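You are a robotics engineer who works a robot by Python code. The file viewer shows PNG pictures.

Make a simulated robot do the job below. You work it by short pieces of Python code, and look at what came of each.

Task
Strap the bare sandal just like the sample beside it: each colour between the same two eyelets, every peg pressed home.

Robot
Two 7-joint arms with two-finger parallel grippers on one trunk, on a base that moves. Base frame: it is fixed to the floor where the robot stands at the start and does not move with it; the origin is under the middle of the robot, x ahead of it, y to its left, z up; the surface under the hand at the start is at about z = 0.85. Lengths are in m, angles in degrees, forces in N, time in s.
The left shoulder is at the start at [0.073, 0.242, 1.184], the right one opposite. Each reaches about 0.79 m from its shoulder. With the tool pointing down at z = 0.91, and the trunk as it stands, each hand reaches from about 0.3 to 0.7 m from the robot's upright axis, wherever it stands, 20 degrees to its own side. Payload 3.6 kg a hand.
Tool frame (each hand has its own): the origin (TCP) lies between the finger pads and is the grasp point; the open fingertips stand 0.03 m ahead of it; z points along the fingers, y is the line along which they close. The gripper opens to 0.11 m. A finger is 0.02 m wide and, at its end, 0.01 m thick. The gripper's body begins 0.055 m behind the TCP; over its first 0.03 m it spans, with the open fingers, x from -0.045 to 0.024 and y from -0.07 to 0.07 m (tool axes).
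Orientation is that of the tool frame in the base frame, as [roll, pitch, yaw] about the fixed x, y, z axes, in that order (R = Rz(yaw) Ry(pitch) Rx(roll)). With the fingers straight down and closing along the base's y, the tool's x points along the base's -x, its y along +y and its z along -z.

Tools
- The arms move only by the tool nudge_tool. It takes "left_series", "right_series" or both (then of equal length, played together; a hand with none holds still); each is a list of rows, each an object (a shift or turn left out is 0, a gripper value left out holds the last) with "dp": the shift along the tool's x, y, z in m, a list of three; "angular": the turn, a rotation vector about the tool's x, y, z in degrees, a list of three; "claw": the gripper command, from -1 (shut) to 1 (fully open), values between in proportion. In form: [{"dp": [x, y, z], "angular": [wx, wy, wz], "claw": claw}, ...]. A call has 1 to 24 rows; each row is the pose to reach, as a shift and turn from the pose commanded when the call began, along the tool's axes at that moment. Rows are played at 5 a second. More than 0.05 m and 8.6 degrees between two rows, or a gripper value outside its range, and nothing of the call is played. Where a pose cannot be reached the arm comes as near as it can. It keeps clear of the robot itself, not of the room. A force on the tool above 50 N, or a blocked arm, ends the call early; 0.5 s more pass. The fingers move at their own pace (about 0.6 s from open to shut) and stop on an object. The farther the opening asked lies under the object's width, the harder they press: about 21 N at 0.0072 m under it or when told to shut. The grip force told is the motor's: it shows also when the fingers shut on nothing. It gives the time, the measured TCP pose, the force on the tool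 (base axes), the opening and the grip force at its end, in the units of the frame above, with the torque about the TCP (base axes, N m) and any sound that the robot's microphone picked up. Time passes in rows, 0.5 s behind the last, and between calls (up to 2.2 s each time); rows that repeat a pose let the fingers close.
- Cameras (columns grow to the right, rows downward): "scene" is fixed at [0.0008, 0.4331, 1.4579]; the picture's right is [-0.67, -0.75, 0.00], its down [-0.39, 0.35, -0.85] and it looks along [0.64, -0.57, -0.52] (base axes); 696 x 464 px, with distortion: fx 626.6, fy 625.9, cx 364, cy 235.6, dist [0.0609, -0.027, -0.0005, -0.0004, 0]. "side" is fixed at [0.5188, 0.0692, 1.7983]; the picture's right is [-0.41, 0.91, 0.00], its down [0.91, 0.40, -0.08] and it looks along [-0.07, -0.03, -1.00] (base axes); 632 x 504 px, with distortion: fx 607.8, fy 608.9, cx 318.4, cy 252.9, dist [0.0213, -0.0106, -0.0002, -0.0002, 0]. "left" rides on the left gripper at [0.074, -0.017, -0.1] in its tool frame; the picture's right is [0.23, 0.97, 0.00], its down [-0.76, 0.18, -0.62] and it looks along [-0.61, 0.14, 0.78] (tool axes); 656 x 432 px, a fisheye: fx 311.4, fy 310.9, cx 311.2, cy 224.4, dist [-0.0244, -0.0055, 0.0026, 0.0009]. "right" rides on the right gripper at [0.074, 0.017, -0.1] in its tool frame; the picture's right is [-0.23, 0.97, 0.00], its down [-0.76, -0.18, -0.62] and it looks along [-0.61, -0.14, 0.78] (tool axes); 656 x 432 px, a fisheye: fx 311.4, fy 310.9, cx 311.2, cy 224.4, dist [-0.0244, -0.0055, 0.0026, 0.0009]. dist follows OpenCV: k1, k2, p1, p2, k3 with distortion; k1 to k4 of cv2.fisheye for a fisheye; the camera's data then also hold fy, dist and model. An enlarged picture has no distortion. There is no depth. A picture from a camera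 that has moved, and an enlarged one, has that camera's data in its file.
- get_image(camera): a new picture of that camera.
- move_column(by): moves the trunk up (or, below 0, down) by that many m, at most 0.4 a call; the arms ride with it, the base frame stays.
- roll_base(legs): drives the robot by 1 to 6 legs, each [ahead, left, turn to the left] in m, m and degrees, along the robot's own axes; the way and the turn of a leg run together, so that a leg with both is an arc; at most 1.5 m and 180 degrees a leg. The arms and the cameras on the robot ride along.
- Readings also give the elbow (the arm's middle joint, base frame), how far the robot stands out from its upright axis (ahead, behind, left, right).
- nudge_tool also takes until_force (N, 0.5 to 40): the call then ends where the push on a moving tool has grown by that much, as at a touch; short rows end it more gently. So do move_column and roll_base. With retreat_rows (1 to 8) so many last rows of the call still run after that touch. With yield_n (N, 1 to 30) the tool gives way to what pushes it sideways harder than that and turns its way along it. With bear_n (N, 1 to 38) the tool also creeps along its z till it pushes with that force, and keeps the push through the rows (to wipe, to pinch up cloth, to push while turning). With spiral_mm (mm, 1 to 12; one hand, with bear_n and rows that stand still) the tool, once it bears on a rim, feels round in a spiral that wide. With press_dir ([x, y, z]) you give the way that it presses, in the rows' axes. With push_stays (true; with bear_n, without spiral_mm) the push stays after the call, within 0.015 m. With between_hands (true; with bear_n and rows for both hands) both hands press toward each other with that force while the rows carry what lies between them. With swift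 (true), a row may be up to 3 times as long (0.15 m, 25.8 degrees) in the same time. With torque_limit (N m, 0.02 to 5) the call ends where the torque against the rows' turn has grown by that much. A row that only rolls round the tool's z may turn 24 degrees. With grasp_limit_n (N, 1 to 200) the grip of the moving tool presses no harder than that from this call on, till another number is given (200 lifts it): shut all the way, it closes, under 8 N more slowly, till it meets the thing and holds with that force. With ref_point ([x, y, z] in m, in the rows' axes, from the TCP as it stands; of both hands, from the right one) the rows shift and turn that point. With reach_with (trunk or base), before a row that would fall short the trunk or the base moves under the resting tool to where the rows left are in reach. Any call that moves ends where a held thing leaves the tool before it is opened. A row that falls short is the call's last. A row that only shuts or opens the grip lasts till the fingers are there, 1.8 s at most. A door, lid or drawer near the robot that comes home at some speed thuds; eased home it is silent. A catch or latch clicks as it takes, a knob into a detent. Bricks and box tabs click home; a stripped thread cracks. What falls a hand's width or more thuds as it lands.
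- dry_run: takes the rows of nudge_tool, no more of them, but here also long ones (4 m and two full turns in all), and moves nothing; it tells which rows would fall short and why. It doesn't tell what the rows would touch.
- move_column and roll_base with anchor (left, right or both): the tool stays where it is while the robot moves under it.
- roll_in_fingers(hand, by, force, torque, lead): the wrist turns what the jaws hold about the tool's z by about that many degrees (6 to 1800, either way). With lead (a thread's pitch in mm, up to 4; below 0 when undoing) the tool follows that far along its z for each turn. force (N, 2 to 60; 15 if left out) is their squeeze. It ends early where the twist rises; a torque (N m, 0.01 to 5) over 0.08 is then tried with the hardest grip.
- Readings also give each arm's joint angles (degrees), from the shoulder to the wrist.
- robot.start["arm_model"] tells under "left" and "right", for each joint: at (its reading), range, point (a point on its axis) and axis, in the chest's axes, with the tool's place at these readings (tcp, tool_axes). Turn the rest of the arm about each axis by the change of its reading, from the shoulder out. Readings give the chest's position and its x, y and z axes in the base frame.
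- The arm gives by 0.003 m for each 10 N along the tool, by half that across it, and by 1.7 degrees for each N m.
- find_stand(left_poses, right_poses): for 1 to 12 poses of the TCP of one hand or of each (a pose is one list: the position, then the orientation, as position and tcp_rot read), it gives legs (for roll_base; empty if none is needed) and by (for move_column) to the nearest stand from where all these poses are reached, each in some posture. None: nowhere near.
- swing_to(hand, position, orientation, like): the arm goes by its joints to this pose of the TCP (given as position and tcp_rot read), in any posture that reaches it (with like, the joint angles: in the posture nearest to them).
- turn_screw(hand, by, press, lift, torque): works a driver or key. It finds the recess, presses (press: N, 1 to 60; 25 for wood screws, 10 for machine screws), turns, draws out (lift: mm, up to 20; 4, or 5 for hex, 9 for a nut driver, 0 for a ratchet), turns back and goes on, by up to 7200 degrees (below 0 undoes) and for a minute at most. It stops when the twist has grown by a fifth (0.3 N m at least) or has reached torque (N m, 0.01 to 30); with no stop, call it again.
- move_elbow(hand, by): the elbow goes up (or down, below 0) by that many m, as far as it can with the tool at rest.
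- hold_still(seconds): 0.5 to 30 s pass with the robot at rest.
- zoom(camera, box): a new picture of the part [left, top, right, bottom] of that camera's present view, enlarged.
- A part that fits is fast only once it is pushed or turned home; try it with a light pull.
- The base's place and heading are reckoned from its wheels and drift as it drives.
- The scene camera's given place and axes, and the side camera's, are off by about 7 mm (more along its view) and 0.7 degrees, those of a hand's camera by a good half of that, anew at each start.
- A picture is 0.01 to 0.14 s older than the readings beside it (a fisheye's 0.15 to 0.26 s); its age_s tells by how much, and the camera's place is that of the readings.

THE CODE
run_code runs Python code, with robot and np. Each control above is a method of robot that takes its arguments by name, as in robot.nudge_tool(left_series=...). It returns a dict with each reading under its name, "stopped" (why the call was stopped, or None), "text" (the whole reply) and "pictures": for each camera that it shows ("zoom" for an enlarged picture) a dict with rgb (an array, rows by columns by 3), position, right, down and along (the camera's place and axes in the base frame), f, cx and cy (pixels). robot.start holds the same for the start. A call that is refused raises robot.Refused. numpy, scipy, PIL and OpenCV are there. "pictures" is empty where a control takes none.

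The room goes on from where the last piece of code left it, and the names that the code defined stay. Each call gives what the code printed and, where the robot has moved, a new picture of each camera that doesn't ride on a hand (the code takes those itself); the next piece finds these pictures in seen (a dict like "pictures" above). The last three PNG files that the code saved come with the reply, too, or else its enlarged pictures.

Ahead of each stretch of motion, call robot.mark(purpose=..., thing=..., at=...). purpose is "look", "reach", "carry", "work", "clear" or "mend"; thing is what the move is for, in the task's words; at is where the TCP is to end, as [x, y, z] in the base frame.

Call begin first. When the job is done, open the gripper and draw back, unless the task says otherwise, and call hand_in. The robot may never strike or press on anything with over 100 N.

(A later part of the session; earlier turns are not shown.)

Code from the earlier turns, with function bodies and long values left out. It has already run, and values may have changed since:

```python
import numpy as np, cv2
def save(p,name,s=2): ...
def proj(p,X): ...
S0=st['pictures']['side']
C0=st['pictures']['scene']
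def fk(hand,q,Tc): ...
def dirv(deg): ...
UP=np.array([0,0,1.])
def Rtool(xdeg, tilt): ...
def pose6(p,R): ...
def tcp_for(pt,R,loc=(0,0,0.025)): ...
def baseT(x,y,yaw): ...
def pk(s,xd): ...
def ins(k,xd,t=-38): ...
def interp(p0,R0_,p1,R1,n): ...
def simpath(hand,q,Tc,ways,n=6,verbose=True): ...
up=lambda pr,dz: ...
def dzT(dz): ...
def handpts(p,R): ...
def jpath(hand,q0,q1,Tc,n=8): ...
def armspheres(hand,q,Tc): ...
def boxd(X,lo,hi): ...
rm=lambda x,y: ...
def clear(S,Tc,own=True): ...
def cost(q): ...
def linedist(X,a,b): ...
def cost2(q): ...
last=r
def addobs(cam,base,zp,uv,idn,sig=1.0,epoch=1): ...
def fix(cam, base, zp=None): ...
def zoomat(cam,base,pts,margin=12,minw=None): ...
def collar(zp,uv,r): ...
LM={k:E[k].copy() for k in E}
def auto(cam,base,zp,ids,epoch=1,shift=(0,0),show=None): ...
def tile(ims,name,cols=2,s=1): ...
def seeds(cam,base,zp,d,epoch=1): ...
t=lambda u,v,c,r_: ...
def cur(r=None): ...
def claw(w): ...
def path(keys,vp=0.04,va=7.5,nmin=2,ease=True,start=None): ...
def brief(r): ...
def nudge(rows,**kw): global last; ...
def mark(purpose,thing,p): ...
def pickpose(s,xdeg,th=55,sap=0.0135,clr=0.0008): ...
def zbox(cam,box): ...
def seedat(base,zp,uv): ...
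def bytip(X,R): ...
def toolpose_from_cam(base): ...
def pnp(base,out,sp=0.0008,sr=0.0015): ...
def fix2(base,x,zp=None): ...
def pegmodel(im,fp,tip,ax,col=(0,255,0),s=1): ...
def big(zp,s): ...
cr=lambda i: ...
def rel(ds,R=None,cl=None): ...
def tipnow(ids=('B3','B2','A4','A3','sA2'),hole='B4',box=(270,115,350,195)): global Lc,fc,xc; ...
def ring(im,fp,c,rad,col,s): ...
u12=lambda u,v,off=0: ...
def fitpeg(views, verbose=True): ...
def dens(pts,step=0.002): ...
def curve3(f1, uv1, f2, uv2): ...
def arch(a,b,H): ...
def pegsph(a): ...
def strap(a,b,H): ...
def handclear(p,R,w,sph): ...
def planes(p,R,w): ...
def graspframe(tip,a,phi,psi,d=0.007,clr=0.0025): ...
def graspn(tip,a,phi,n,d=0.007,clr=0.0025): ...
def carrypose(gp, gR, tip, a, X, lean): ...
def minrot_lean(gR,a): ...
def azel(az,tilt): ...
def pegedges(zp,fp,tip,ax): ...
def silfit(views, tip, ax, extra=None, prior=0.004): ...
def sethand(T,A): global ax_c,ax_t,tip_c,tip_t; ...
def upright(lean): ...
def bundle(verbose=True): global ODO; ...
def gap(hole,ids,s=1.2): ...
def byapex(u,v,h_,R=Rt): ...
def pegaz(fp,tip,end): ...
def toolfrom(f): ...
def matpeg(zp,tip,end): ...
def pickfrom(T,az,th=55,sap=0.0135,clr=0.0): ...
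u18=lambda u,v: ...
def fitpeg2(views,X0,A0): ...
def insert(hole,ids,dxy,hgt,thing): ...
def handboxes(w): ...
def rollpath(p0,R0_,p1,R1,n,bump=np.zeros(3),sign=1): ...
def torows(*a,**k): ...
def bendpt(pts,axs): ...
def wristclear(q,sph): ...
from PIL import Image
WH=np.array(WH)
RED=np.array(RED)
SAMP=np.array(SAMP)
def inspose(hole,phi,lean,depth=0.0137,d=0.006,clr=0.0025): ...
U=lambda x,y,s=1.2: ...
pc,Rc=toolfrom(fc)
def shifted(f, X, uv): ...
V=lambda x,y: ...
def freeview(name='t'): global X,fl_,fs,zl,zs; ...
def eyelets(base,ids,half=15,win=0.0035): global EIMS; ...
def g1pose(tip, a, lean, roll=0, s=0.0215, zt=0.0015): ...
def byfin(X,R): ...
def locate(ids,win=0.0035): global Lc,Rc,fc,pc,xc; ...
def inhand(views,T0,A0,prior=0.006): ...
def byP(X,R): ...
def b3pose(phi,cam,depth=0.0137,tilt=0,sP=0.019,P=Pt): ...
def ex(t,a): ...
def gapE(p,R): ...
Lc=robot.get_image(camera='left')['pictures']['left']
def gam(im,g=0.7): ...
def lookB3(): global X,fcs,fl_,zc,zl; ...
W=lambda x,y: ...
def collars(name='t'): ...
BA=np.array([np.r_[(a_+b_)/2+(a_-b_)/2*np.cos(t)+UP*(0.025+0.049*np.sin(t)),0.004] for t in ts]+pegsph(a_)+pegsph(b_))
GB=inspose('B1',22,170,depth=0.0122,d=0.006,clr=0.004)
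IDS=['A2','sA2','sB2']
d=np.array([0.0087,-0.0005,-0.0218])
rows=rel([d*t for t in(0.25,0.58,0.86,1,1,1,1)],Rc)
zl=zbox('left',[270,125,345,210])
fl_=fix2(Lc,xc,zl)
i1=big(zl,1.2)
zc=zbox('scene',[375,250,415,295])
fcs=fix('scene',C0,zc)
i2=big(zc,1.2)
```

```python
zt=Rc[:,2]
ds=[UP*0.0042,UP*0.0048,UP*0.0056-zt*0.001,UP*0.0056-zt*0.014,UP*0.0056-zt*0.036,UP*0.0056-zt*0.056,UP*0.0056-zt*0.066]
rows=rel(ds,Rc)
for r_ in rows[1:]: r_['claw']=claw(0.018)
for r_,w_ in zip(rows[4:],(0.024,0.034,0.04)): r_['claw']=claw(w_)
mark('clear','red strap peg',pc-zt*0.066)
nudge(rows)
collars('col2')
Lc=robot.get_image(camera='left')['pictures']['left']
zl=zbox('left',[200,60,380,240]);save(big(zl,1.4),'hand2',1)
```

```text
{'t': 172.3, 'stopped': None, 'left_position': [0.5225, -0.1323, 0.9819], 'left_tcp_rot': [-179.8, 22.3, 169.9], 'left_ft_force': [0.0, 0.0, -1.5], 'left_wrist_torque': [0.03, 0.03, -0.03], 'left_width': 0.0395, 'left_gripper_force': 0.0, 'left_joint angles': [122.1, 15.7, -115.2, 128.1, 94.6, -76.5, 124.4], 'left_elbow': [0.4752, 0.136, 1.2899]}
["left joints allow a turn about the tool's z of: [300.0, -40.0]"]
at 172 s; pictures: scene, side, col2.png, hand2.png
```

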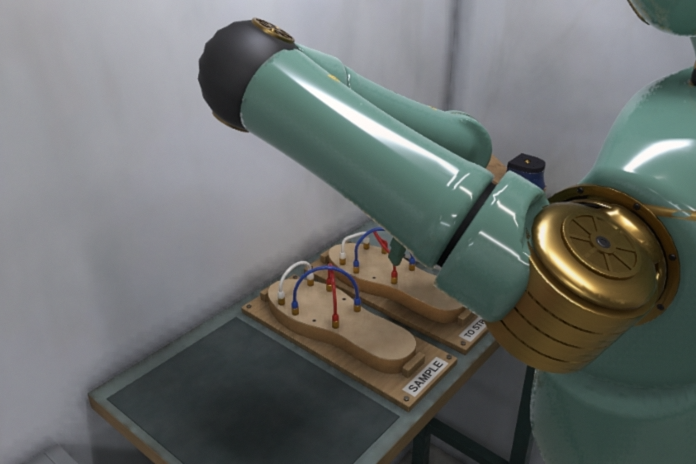

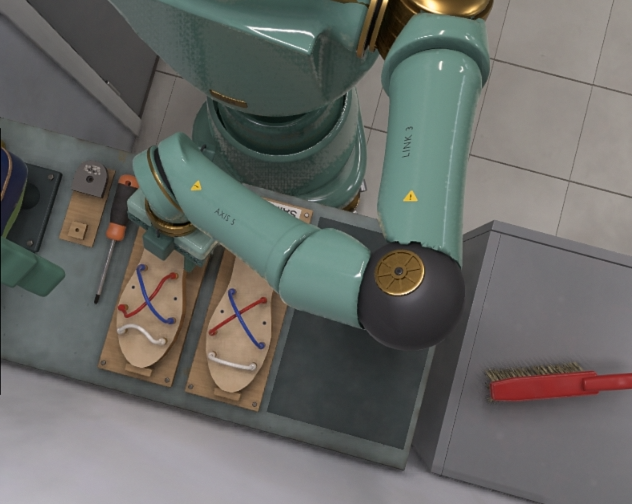

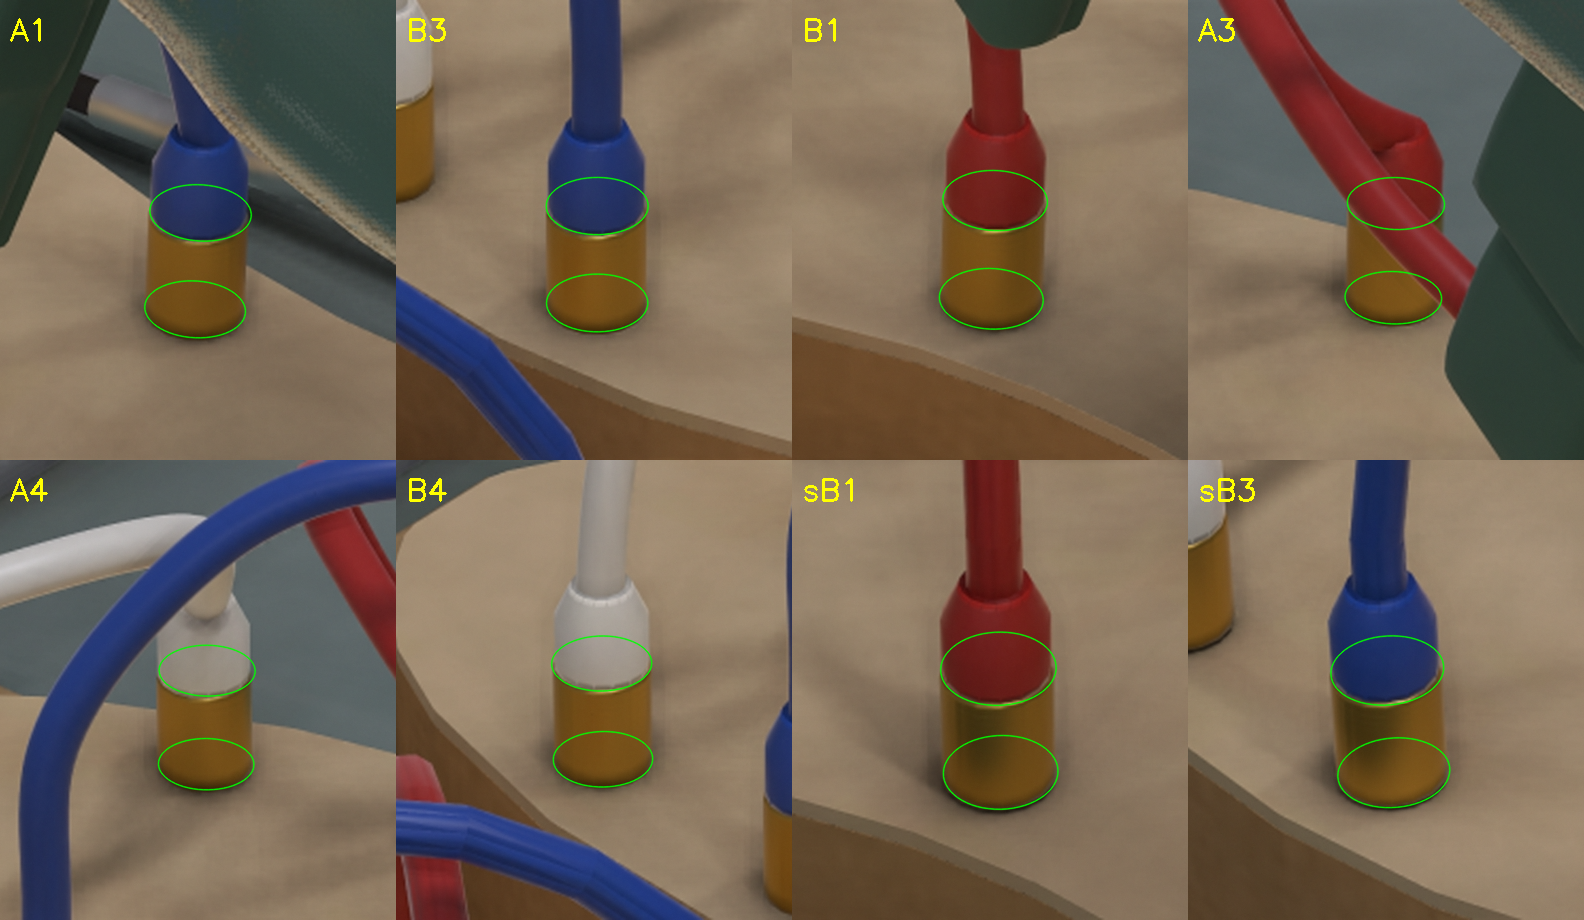

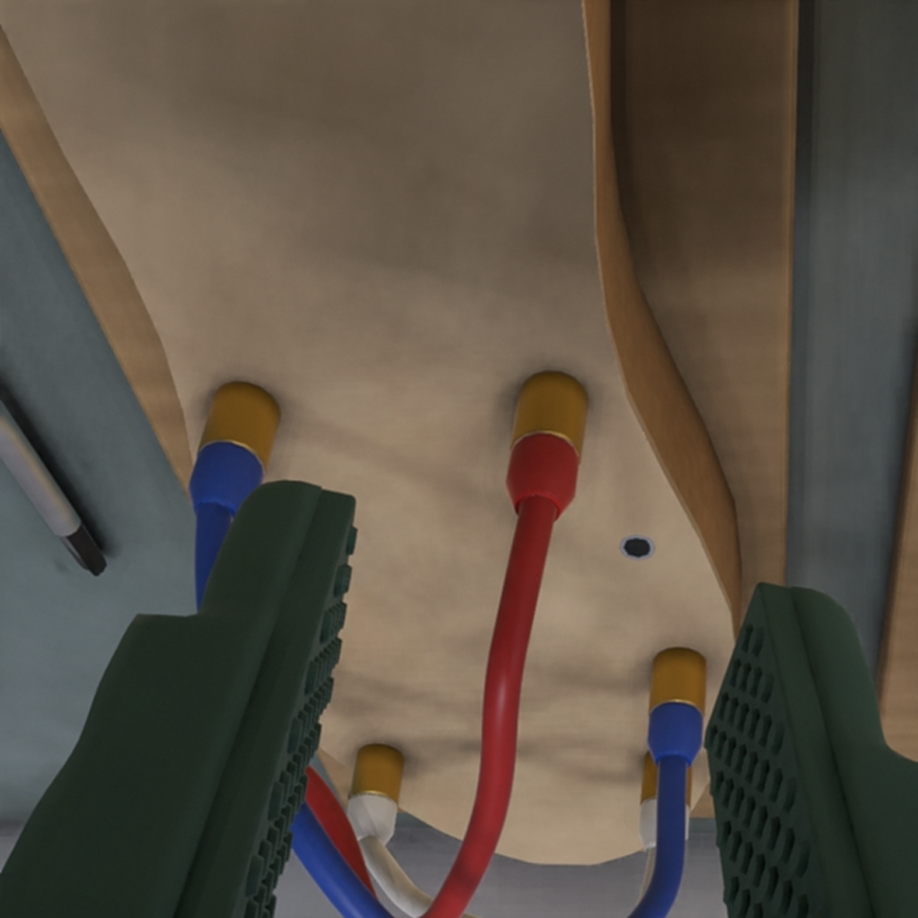

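```python
p0,R0_=cur()
goal=(np.array([0.535,-0.03,1.08]),Rtool(150,-14))
ps=path([(np.array([0.520,-0.115,1.035]),Rtool(165,-20)),goal],vp=0.035,va=7)
rows=torows(ps,w=0.11,wfrac=(0.15,0.9))
print([min(handclear(p_,R_,0.11 if i>1 else 0.06,x_)[1] for x_ in(BA,RED,WH,SAMP)) for i,(p_,R_) in enumerate(ps)])
t_=robot.dry_run(left_series=rows)['text'];print(t_)
if 'every row' in t_:
    mark('clear','sandal',goal[0]);nudge(rows)
collars('col3')
zs=zbox('side',[85,160,325,420]);zc=zbox('scene',[250,205,500,400])
S0z=fix('side',S0,zs)
tile([big(zs,1.3),big(zc,1.2)],'final')
Image.fromarray(S0['rgb']).save('start_side.png')
```

```text
[np.float64(46.8), np.float64(61.3), np.float64(60.4), np.float64(72.8), np.float64(81.3), np.float64(84.9)]
every row is in reach
{'t': 173.9, 'stopped': None, 'left_position': [0.5345, -0.0297, 1.0803], 'left_tcp_rot': [-180.0, 13.8, 150.0], 'left_ft_force': [-0.8, -0.9, -0.2], 'left_wrist_torque': [0.0, -0.01, -0.02], 'left_width': 0.1101, 'left_gripper_force': 0.0, 'left_joint angles': [130.0, 42.4, -106.7, 126.7, 125.6, -84.7, 72.5], 'left_elbow': [0.3984, 0.2638, 1.3]}
["left joints allow a turn about the tool's z of: [290.0, -130.0]"]
at 174 s; pictures: scene, side, col3.png, final.png, start_side.png
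```

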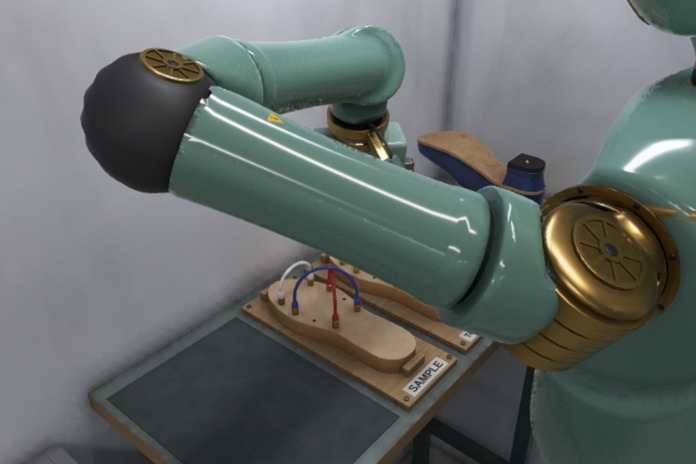

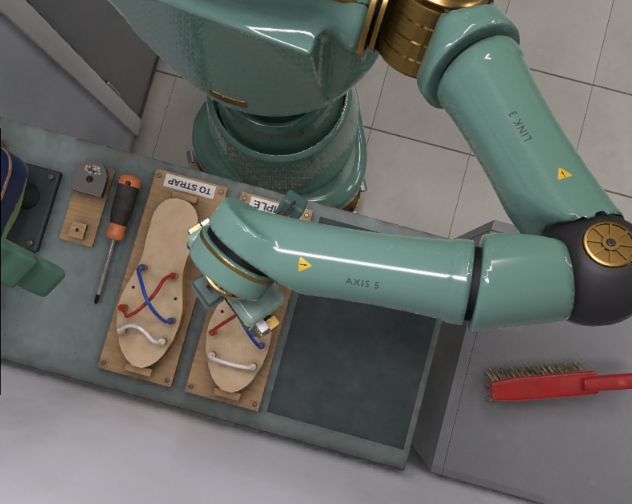

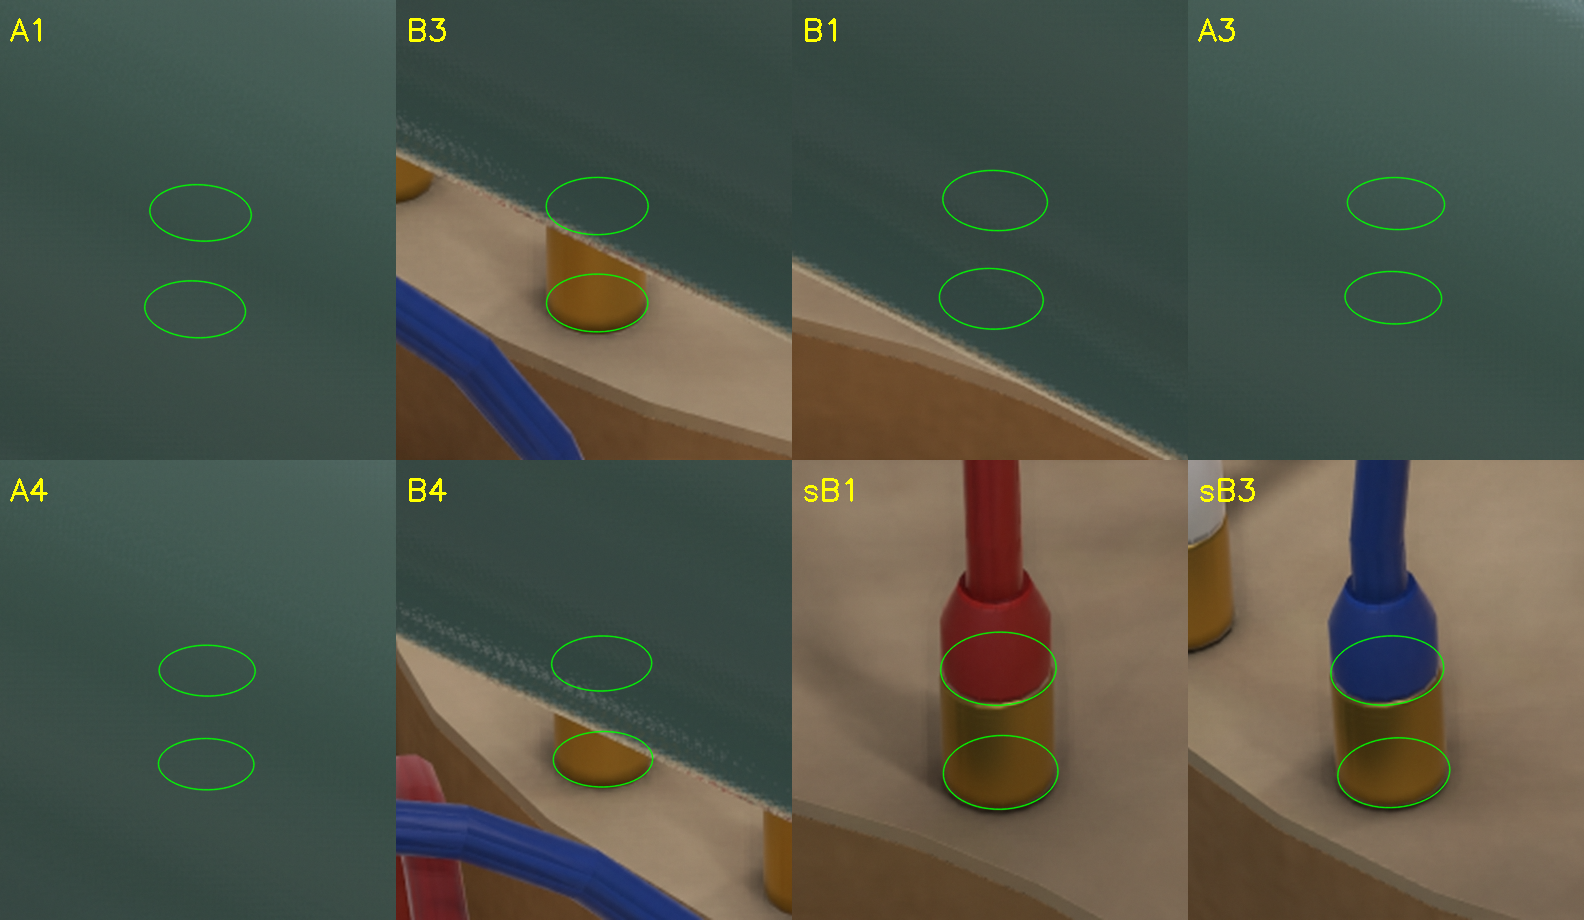

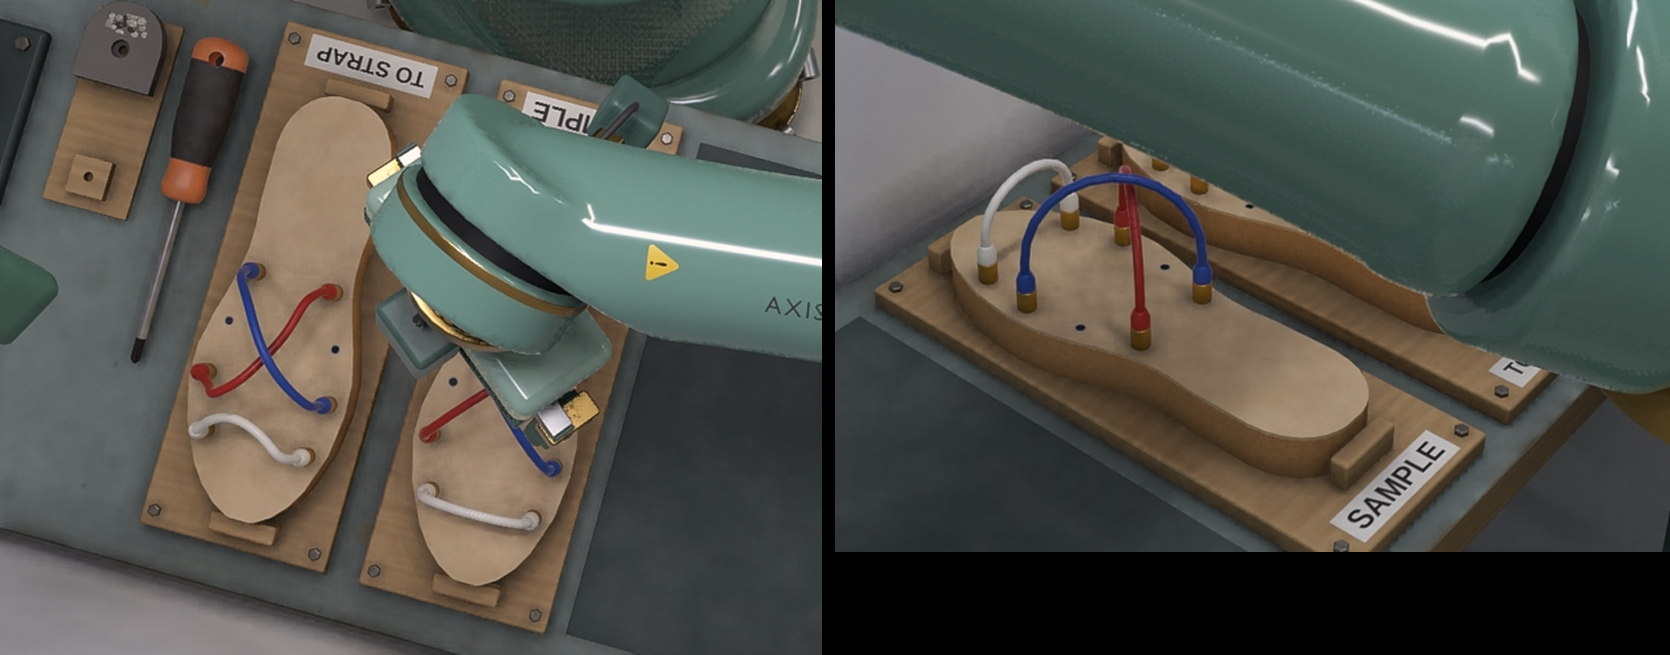

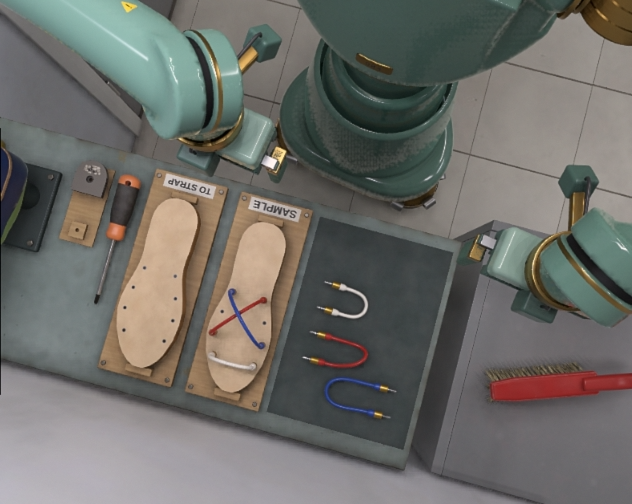

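```python
locate(['B2','A2'],0.006)
ims=[]
for k in('A1','B3','B1','A3','A4','B4'):
    z_=zoomat('left',Lc,[LM[k]+UP*0.008],12,minw=40);f_=fix2(Lc,xc,z_);im=z_['rgb'].copy()
    for hg in(0,0.012): ring(im,f_,LM[k]+UP*hg,0.0052,(0,255,0),1)
    cv2.putText(im,k,(10,40),0,1.2,(255,255,0),2);ims.append(im)
tile(ims,'col4',cols=3,s=0.75)
```

```text
pnp [-0.97  0.96  0.15] [ 0.04  0.15 -0.07] res 0.02
tool by camera [ 0.5336 -0.0294  1.0823] reading [0.5345, -0.0297, 1.0803]
at 174 s; pictures: col4.png
```

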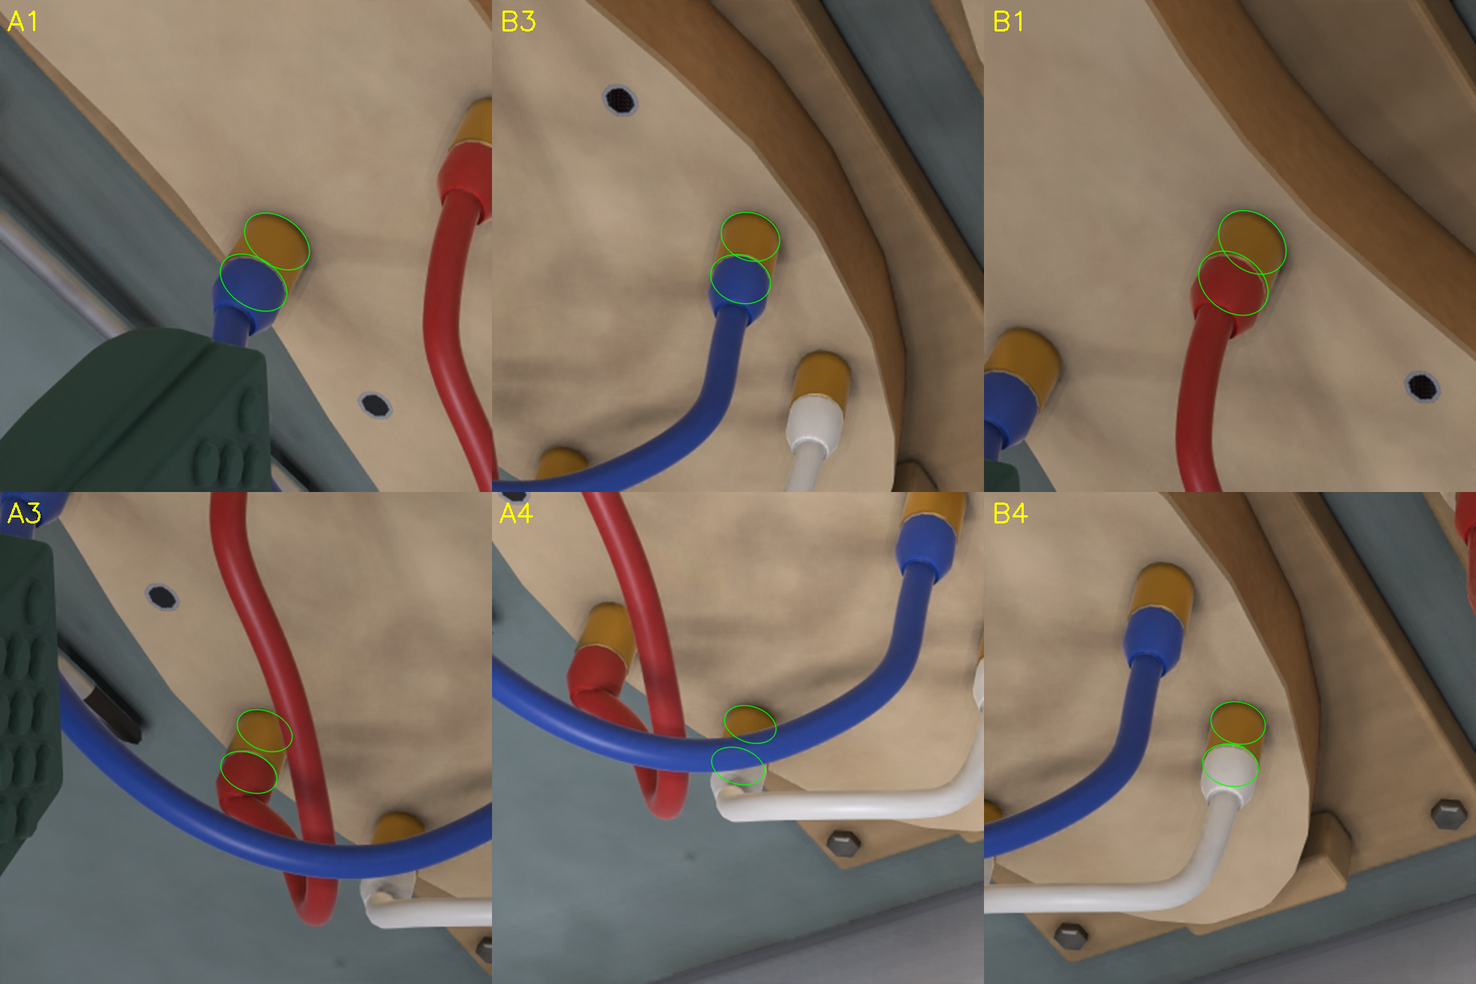

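Request:
hand_in()

```text
Handed in.
```

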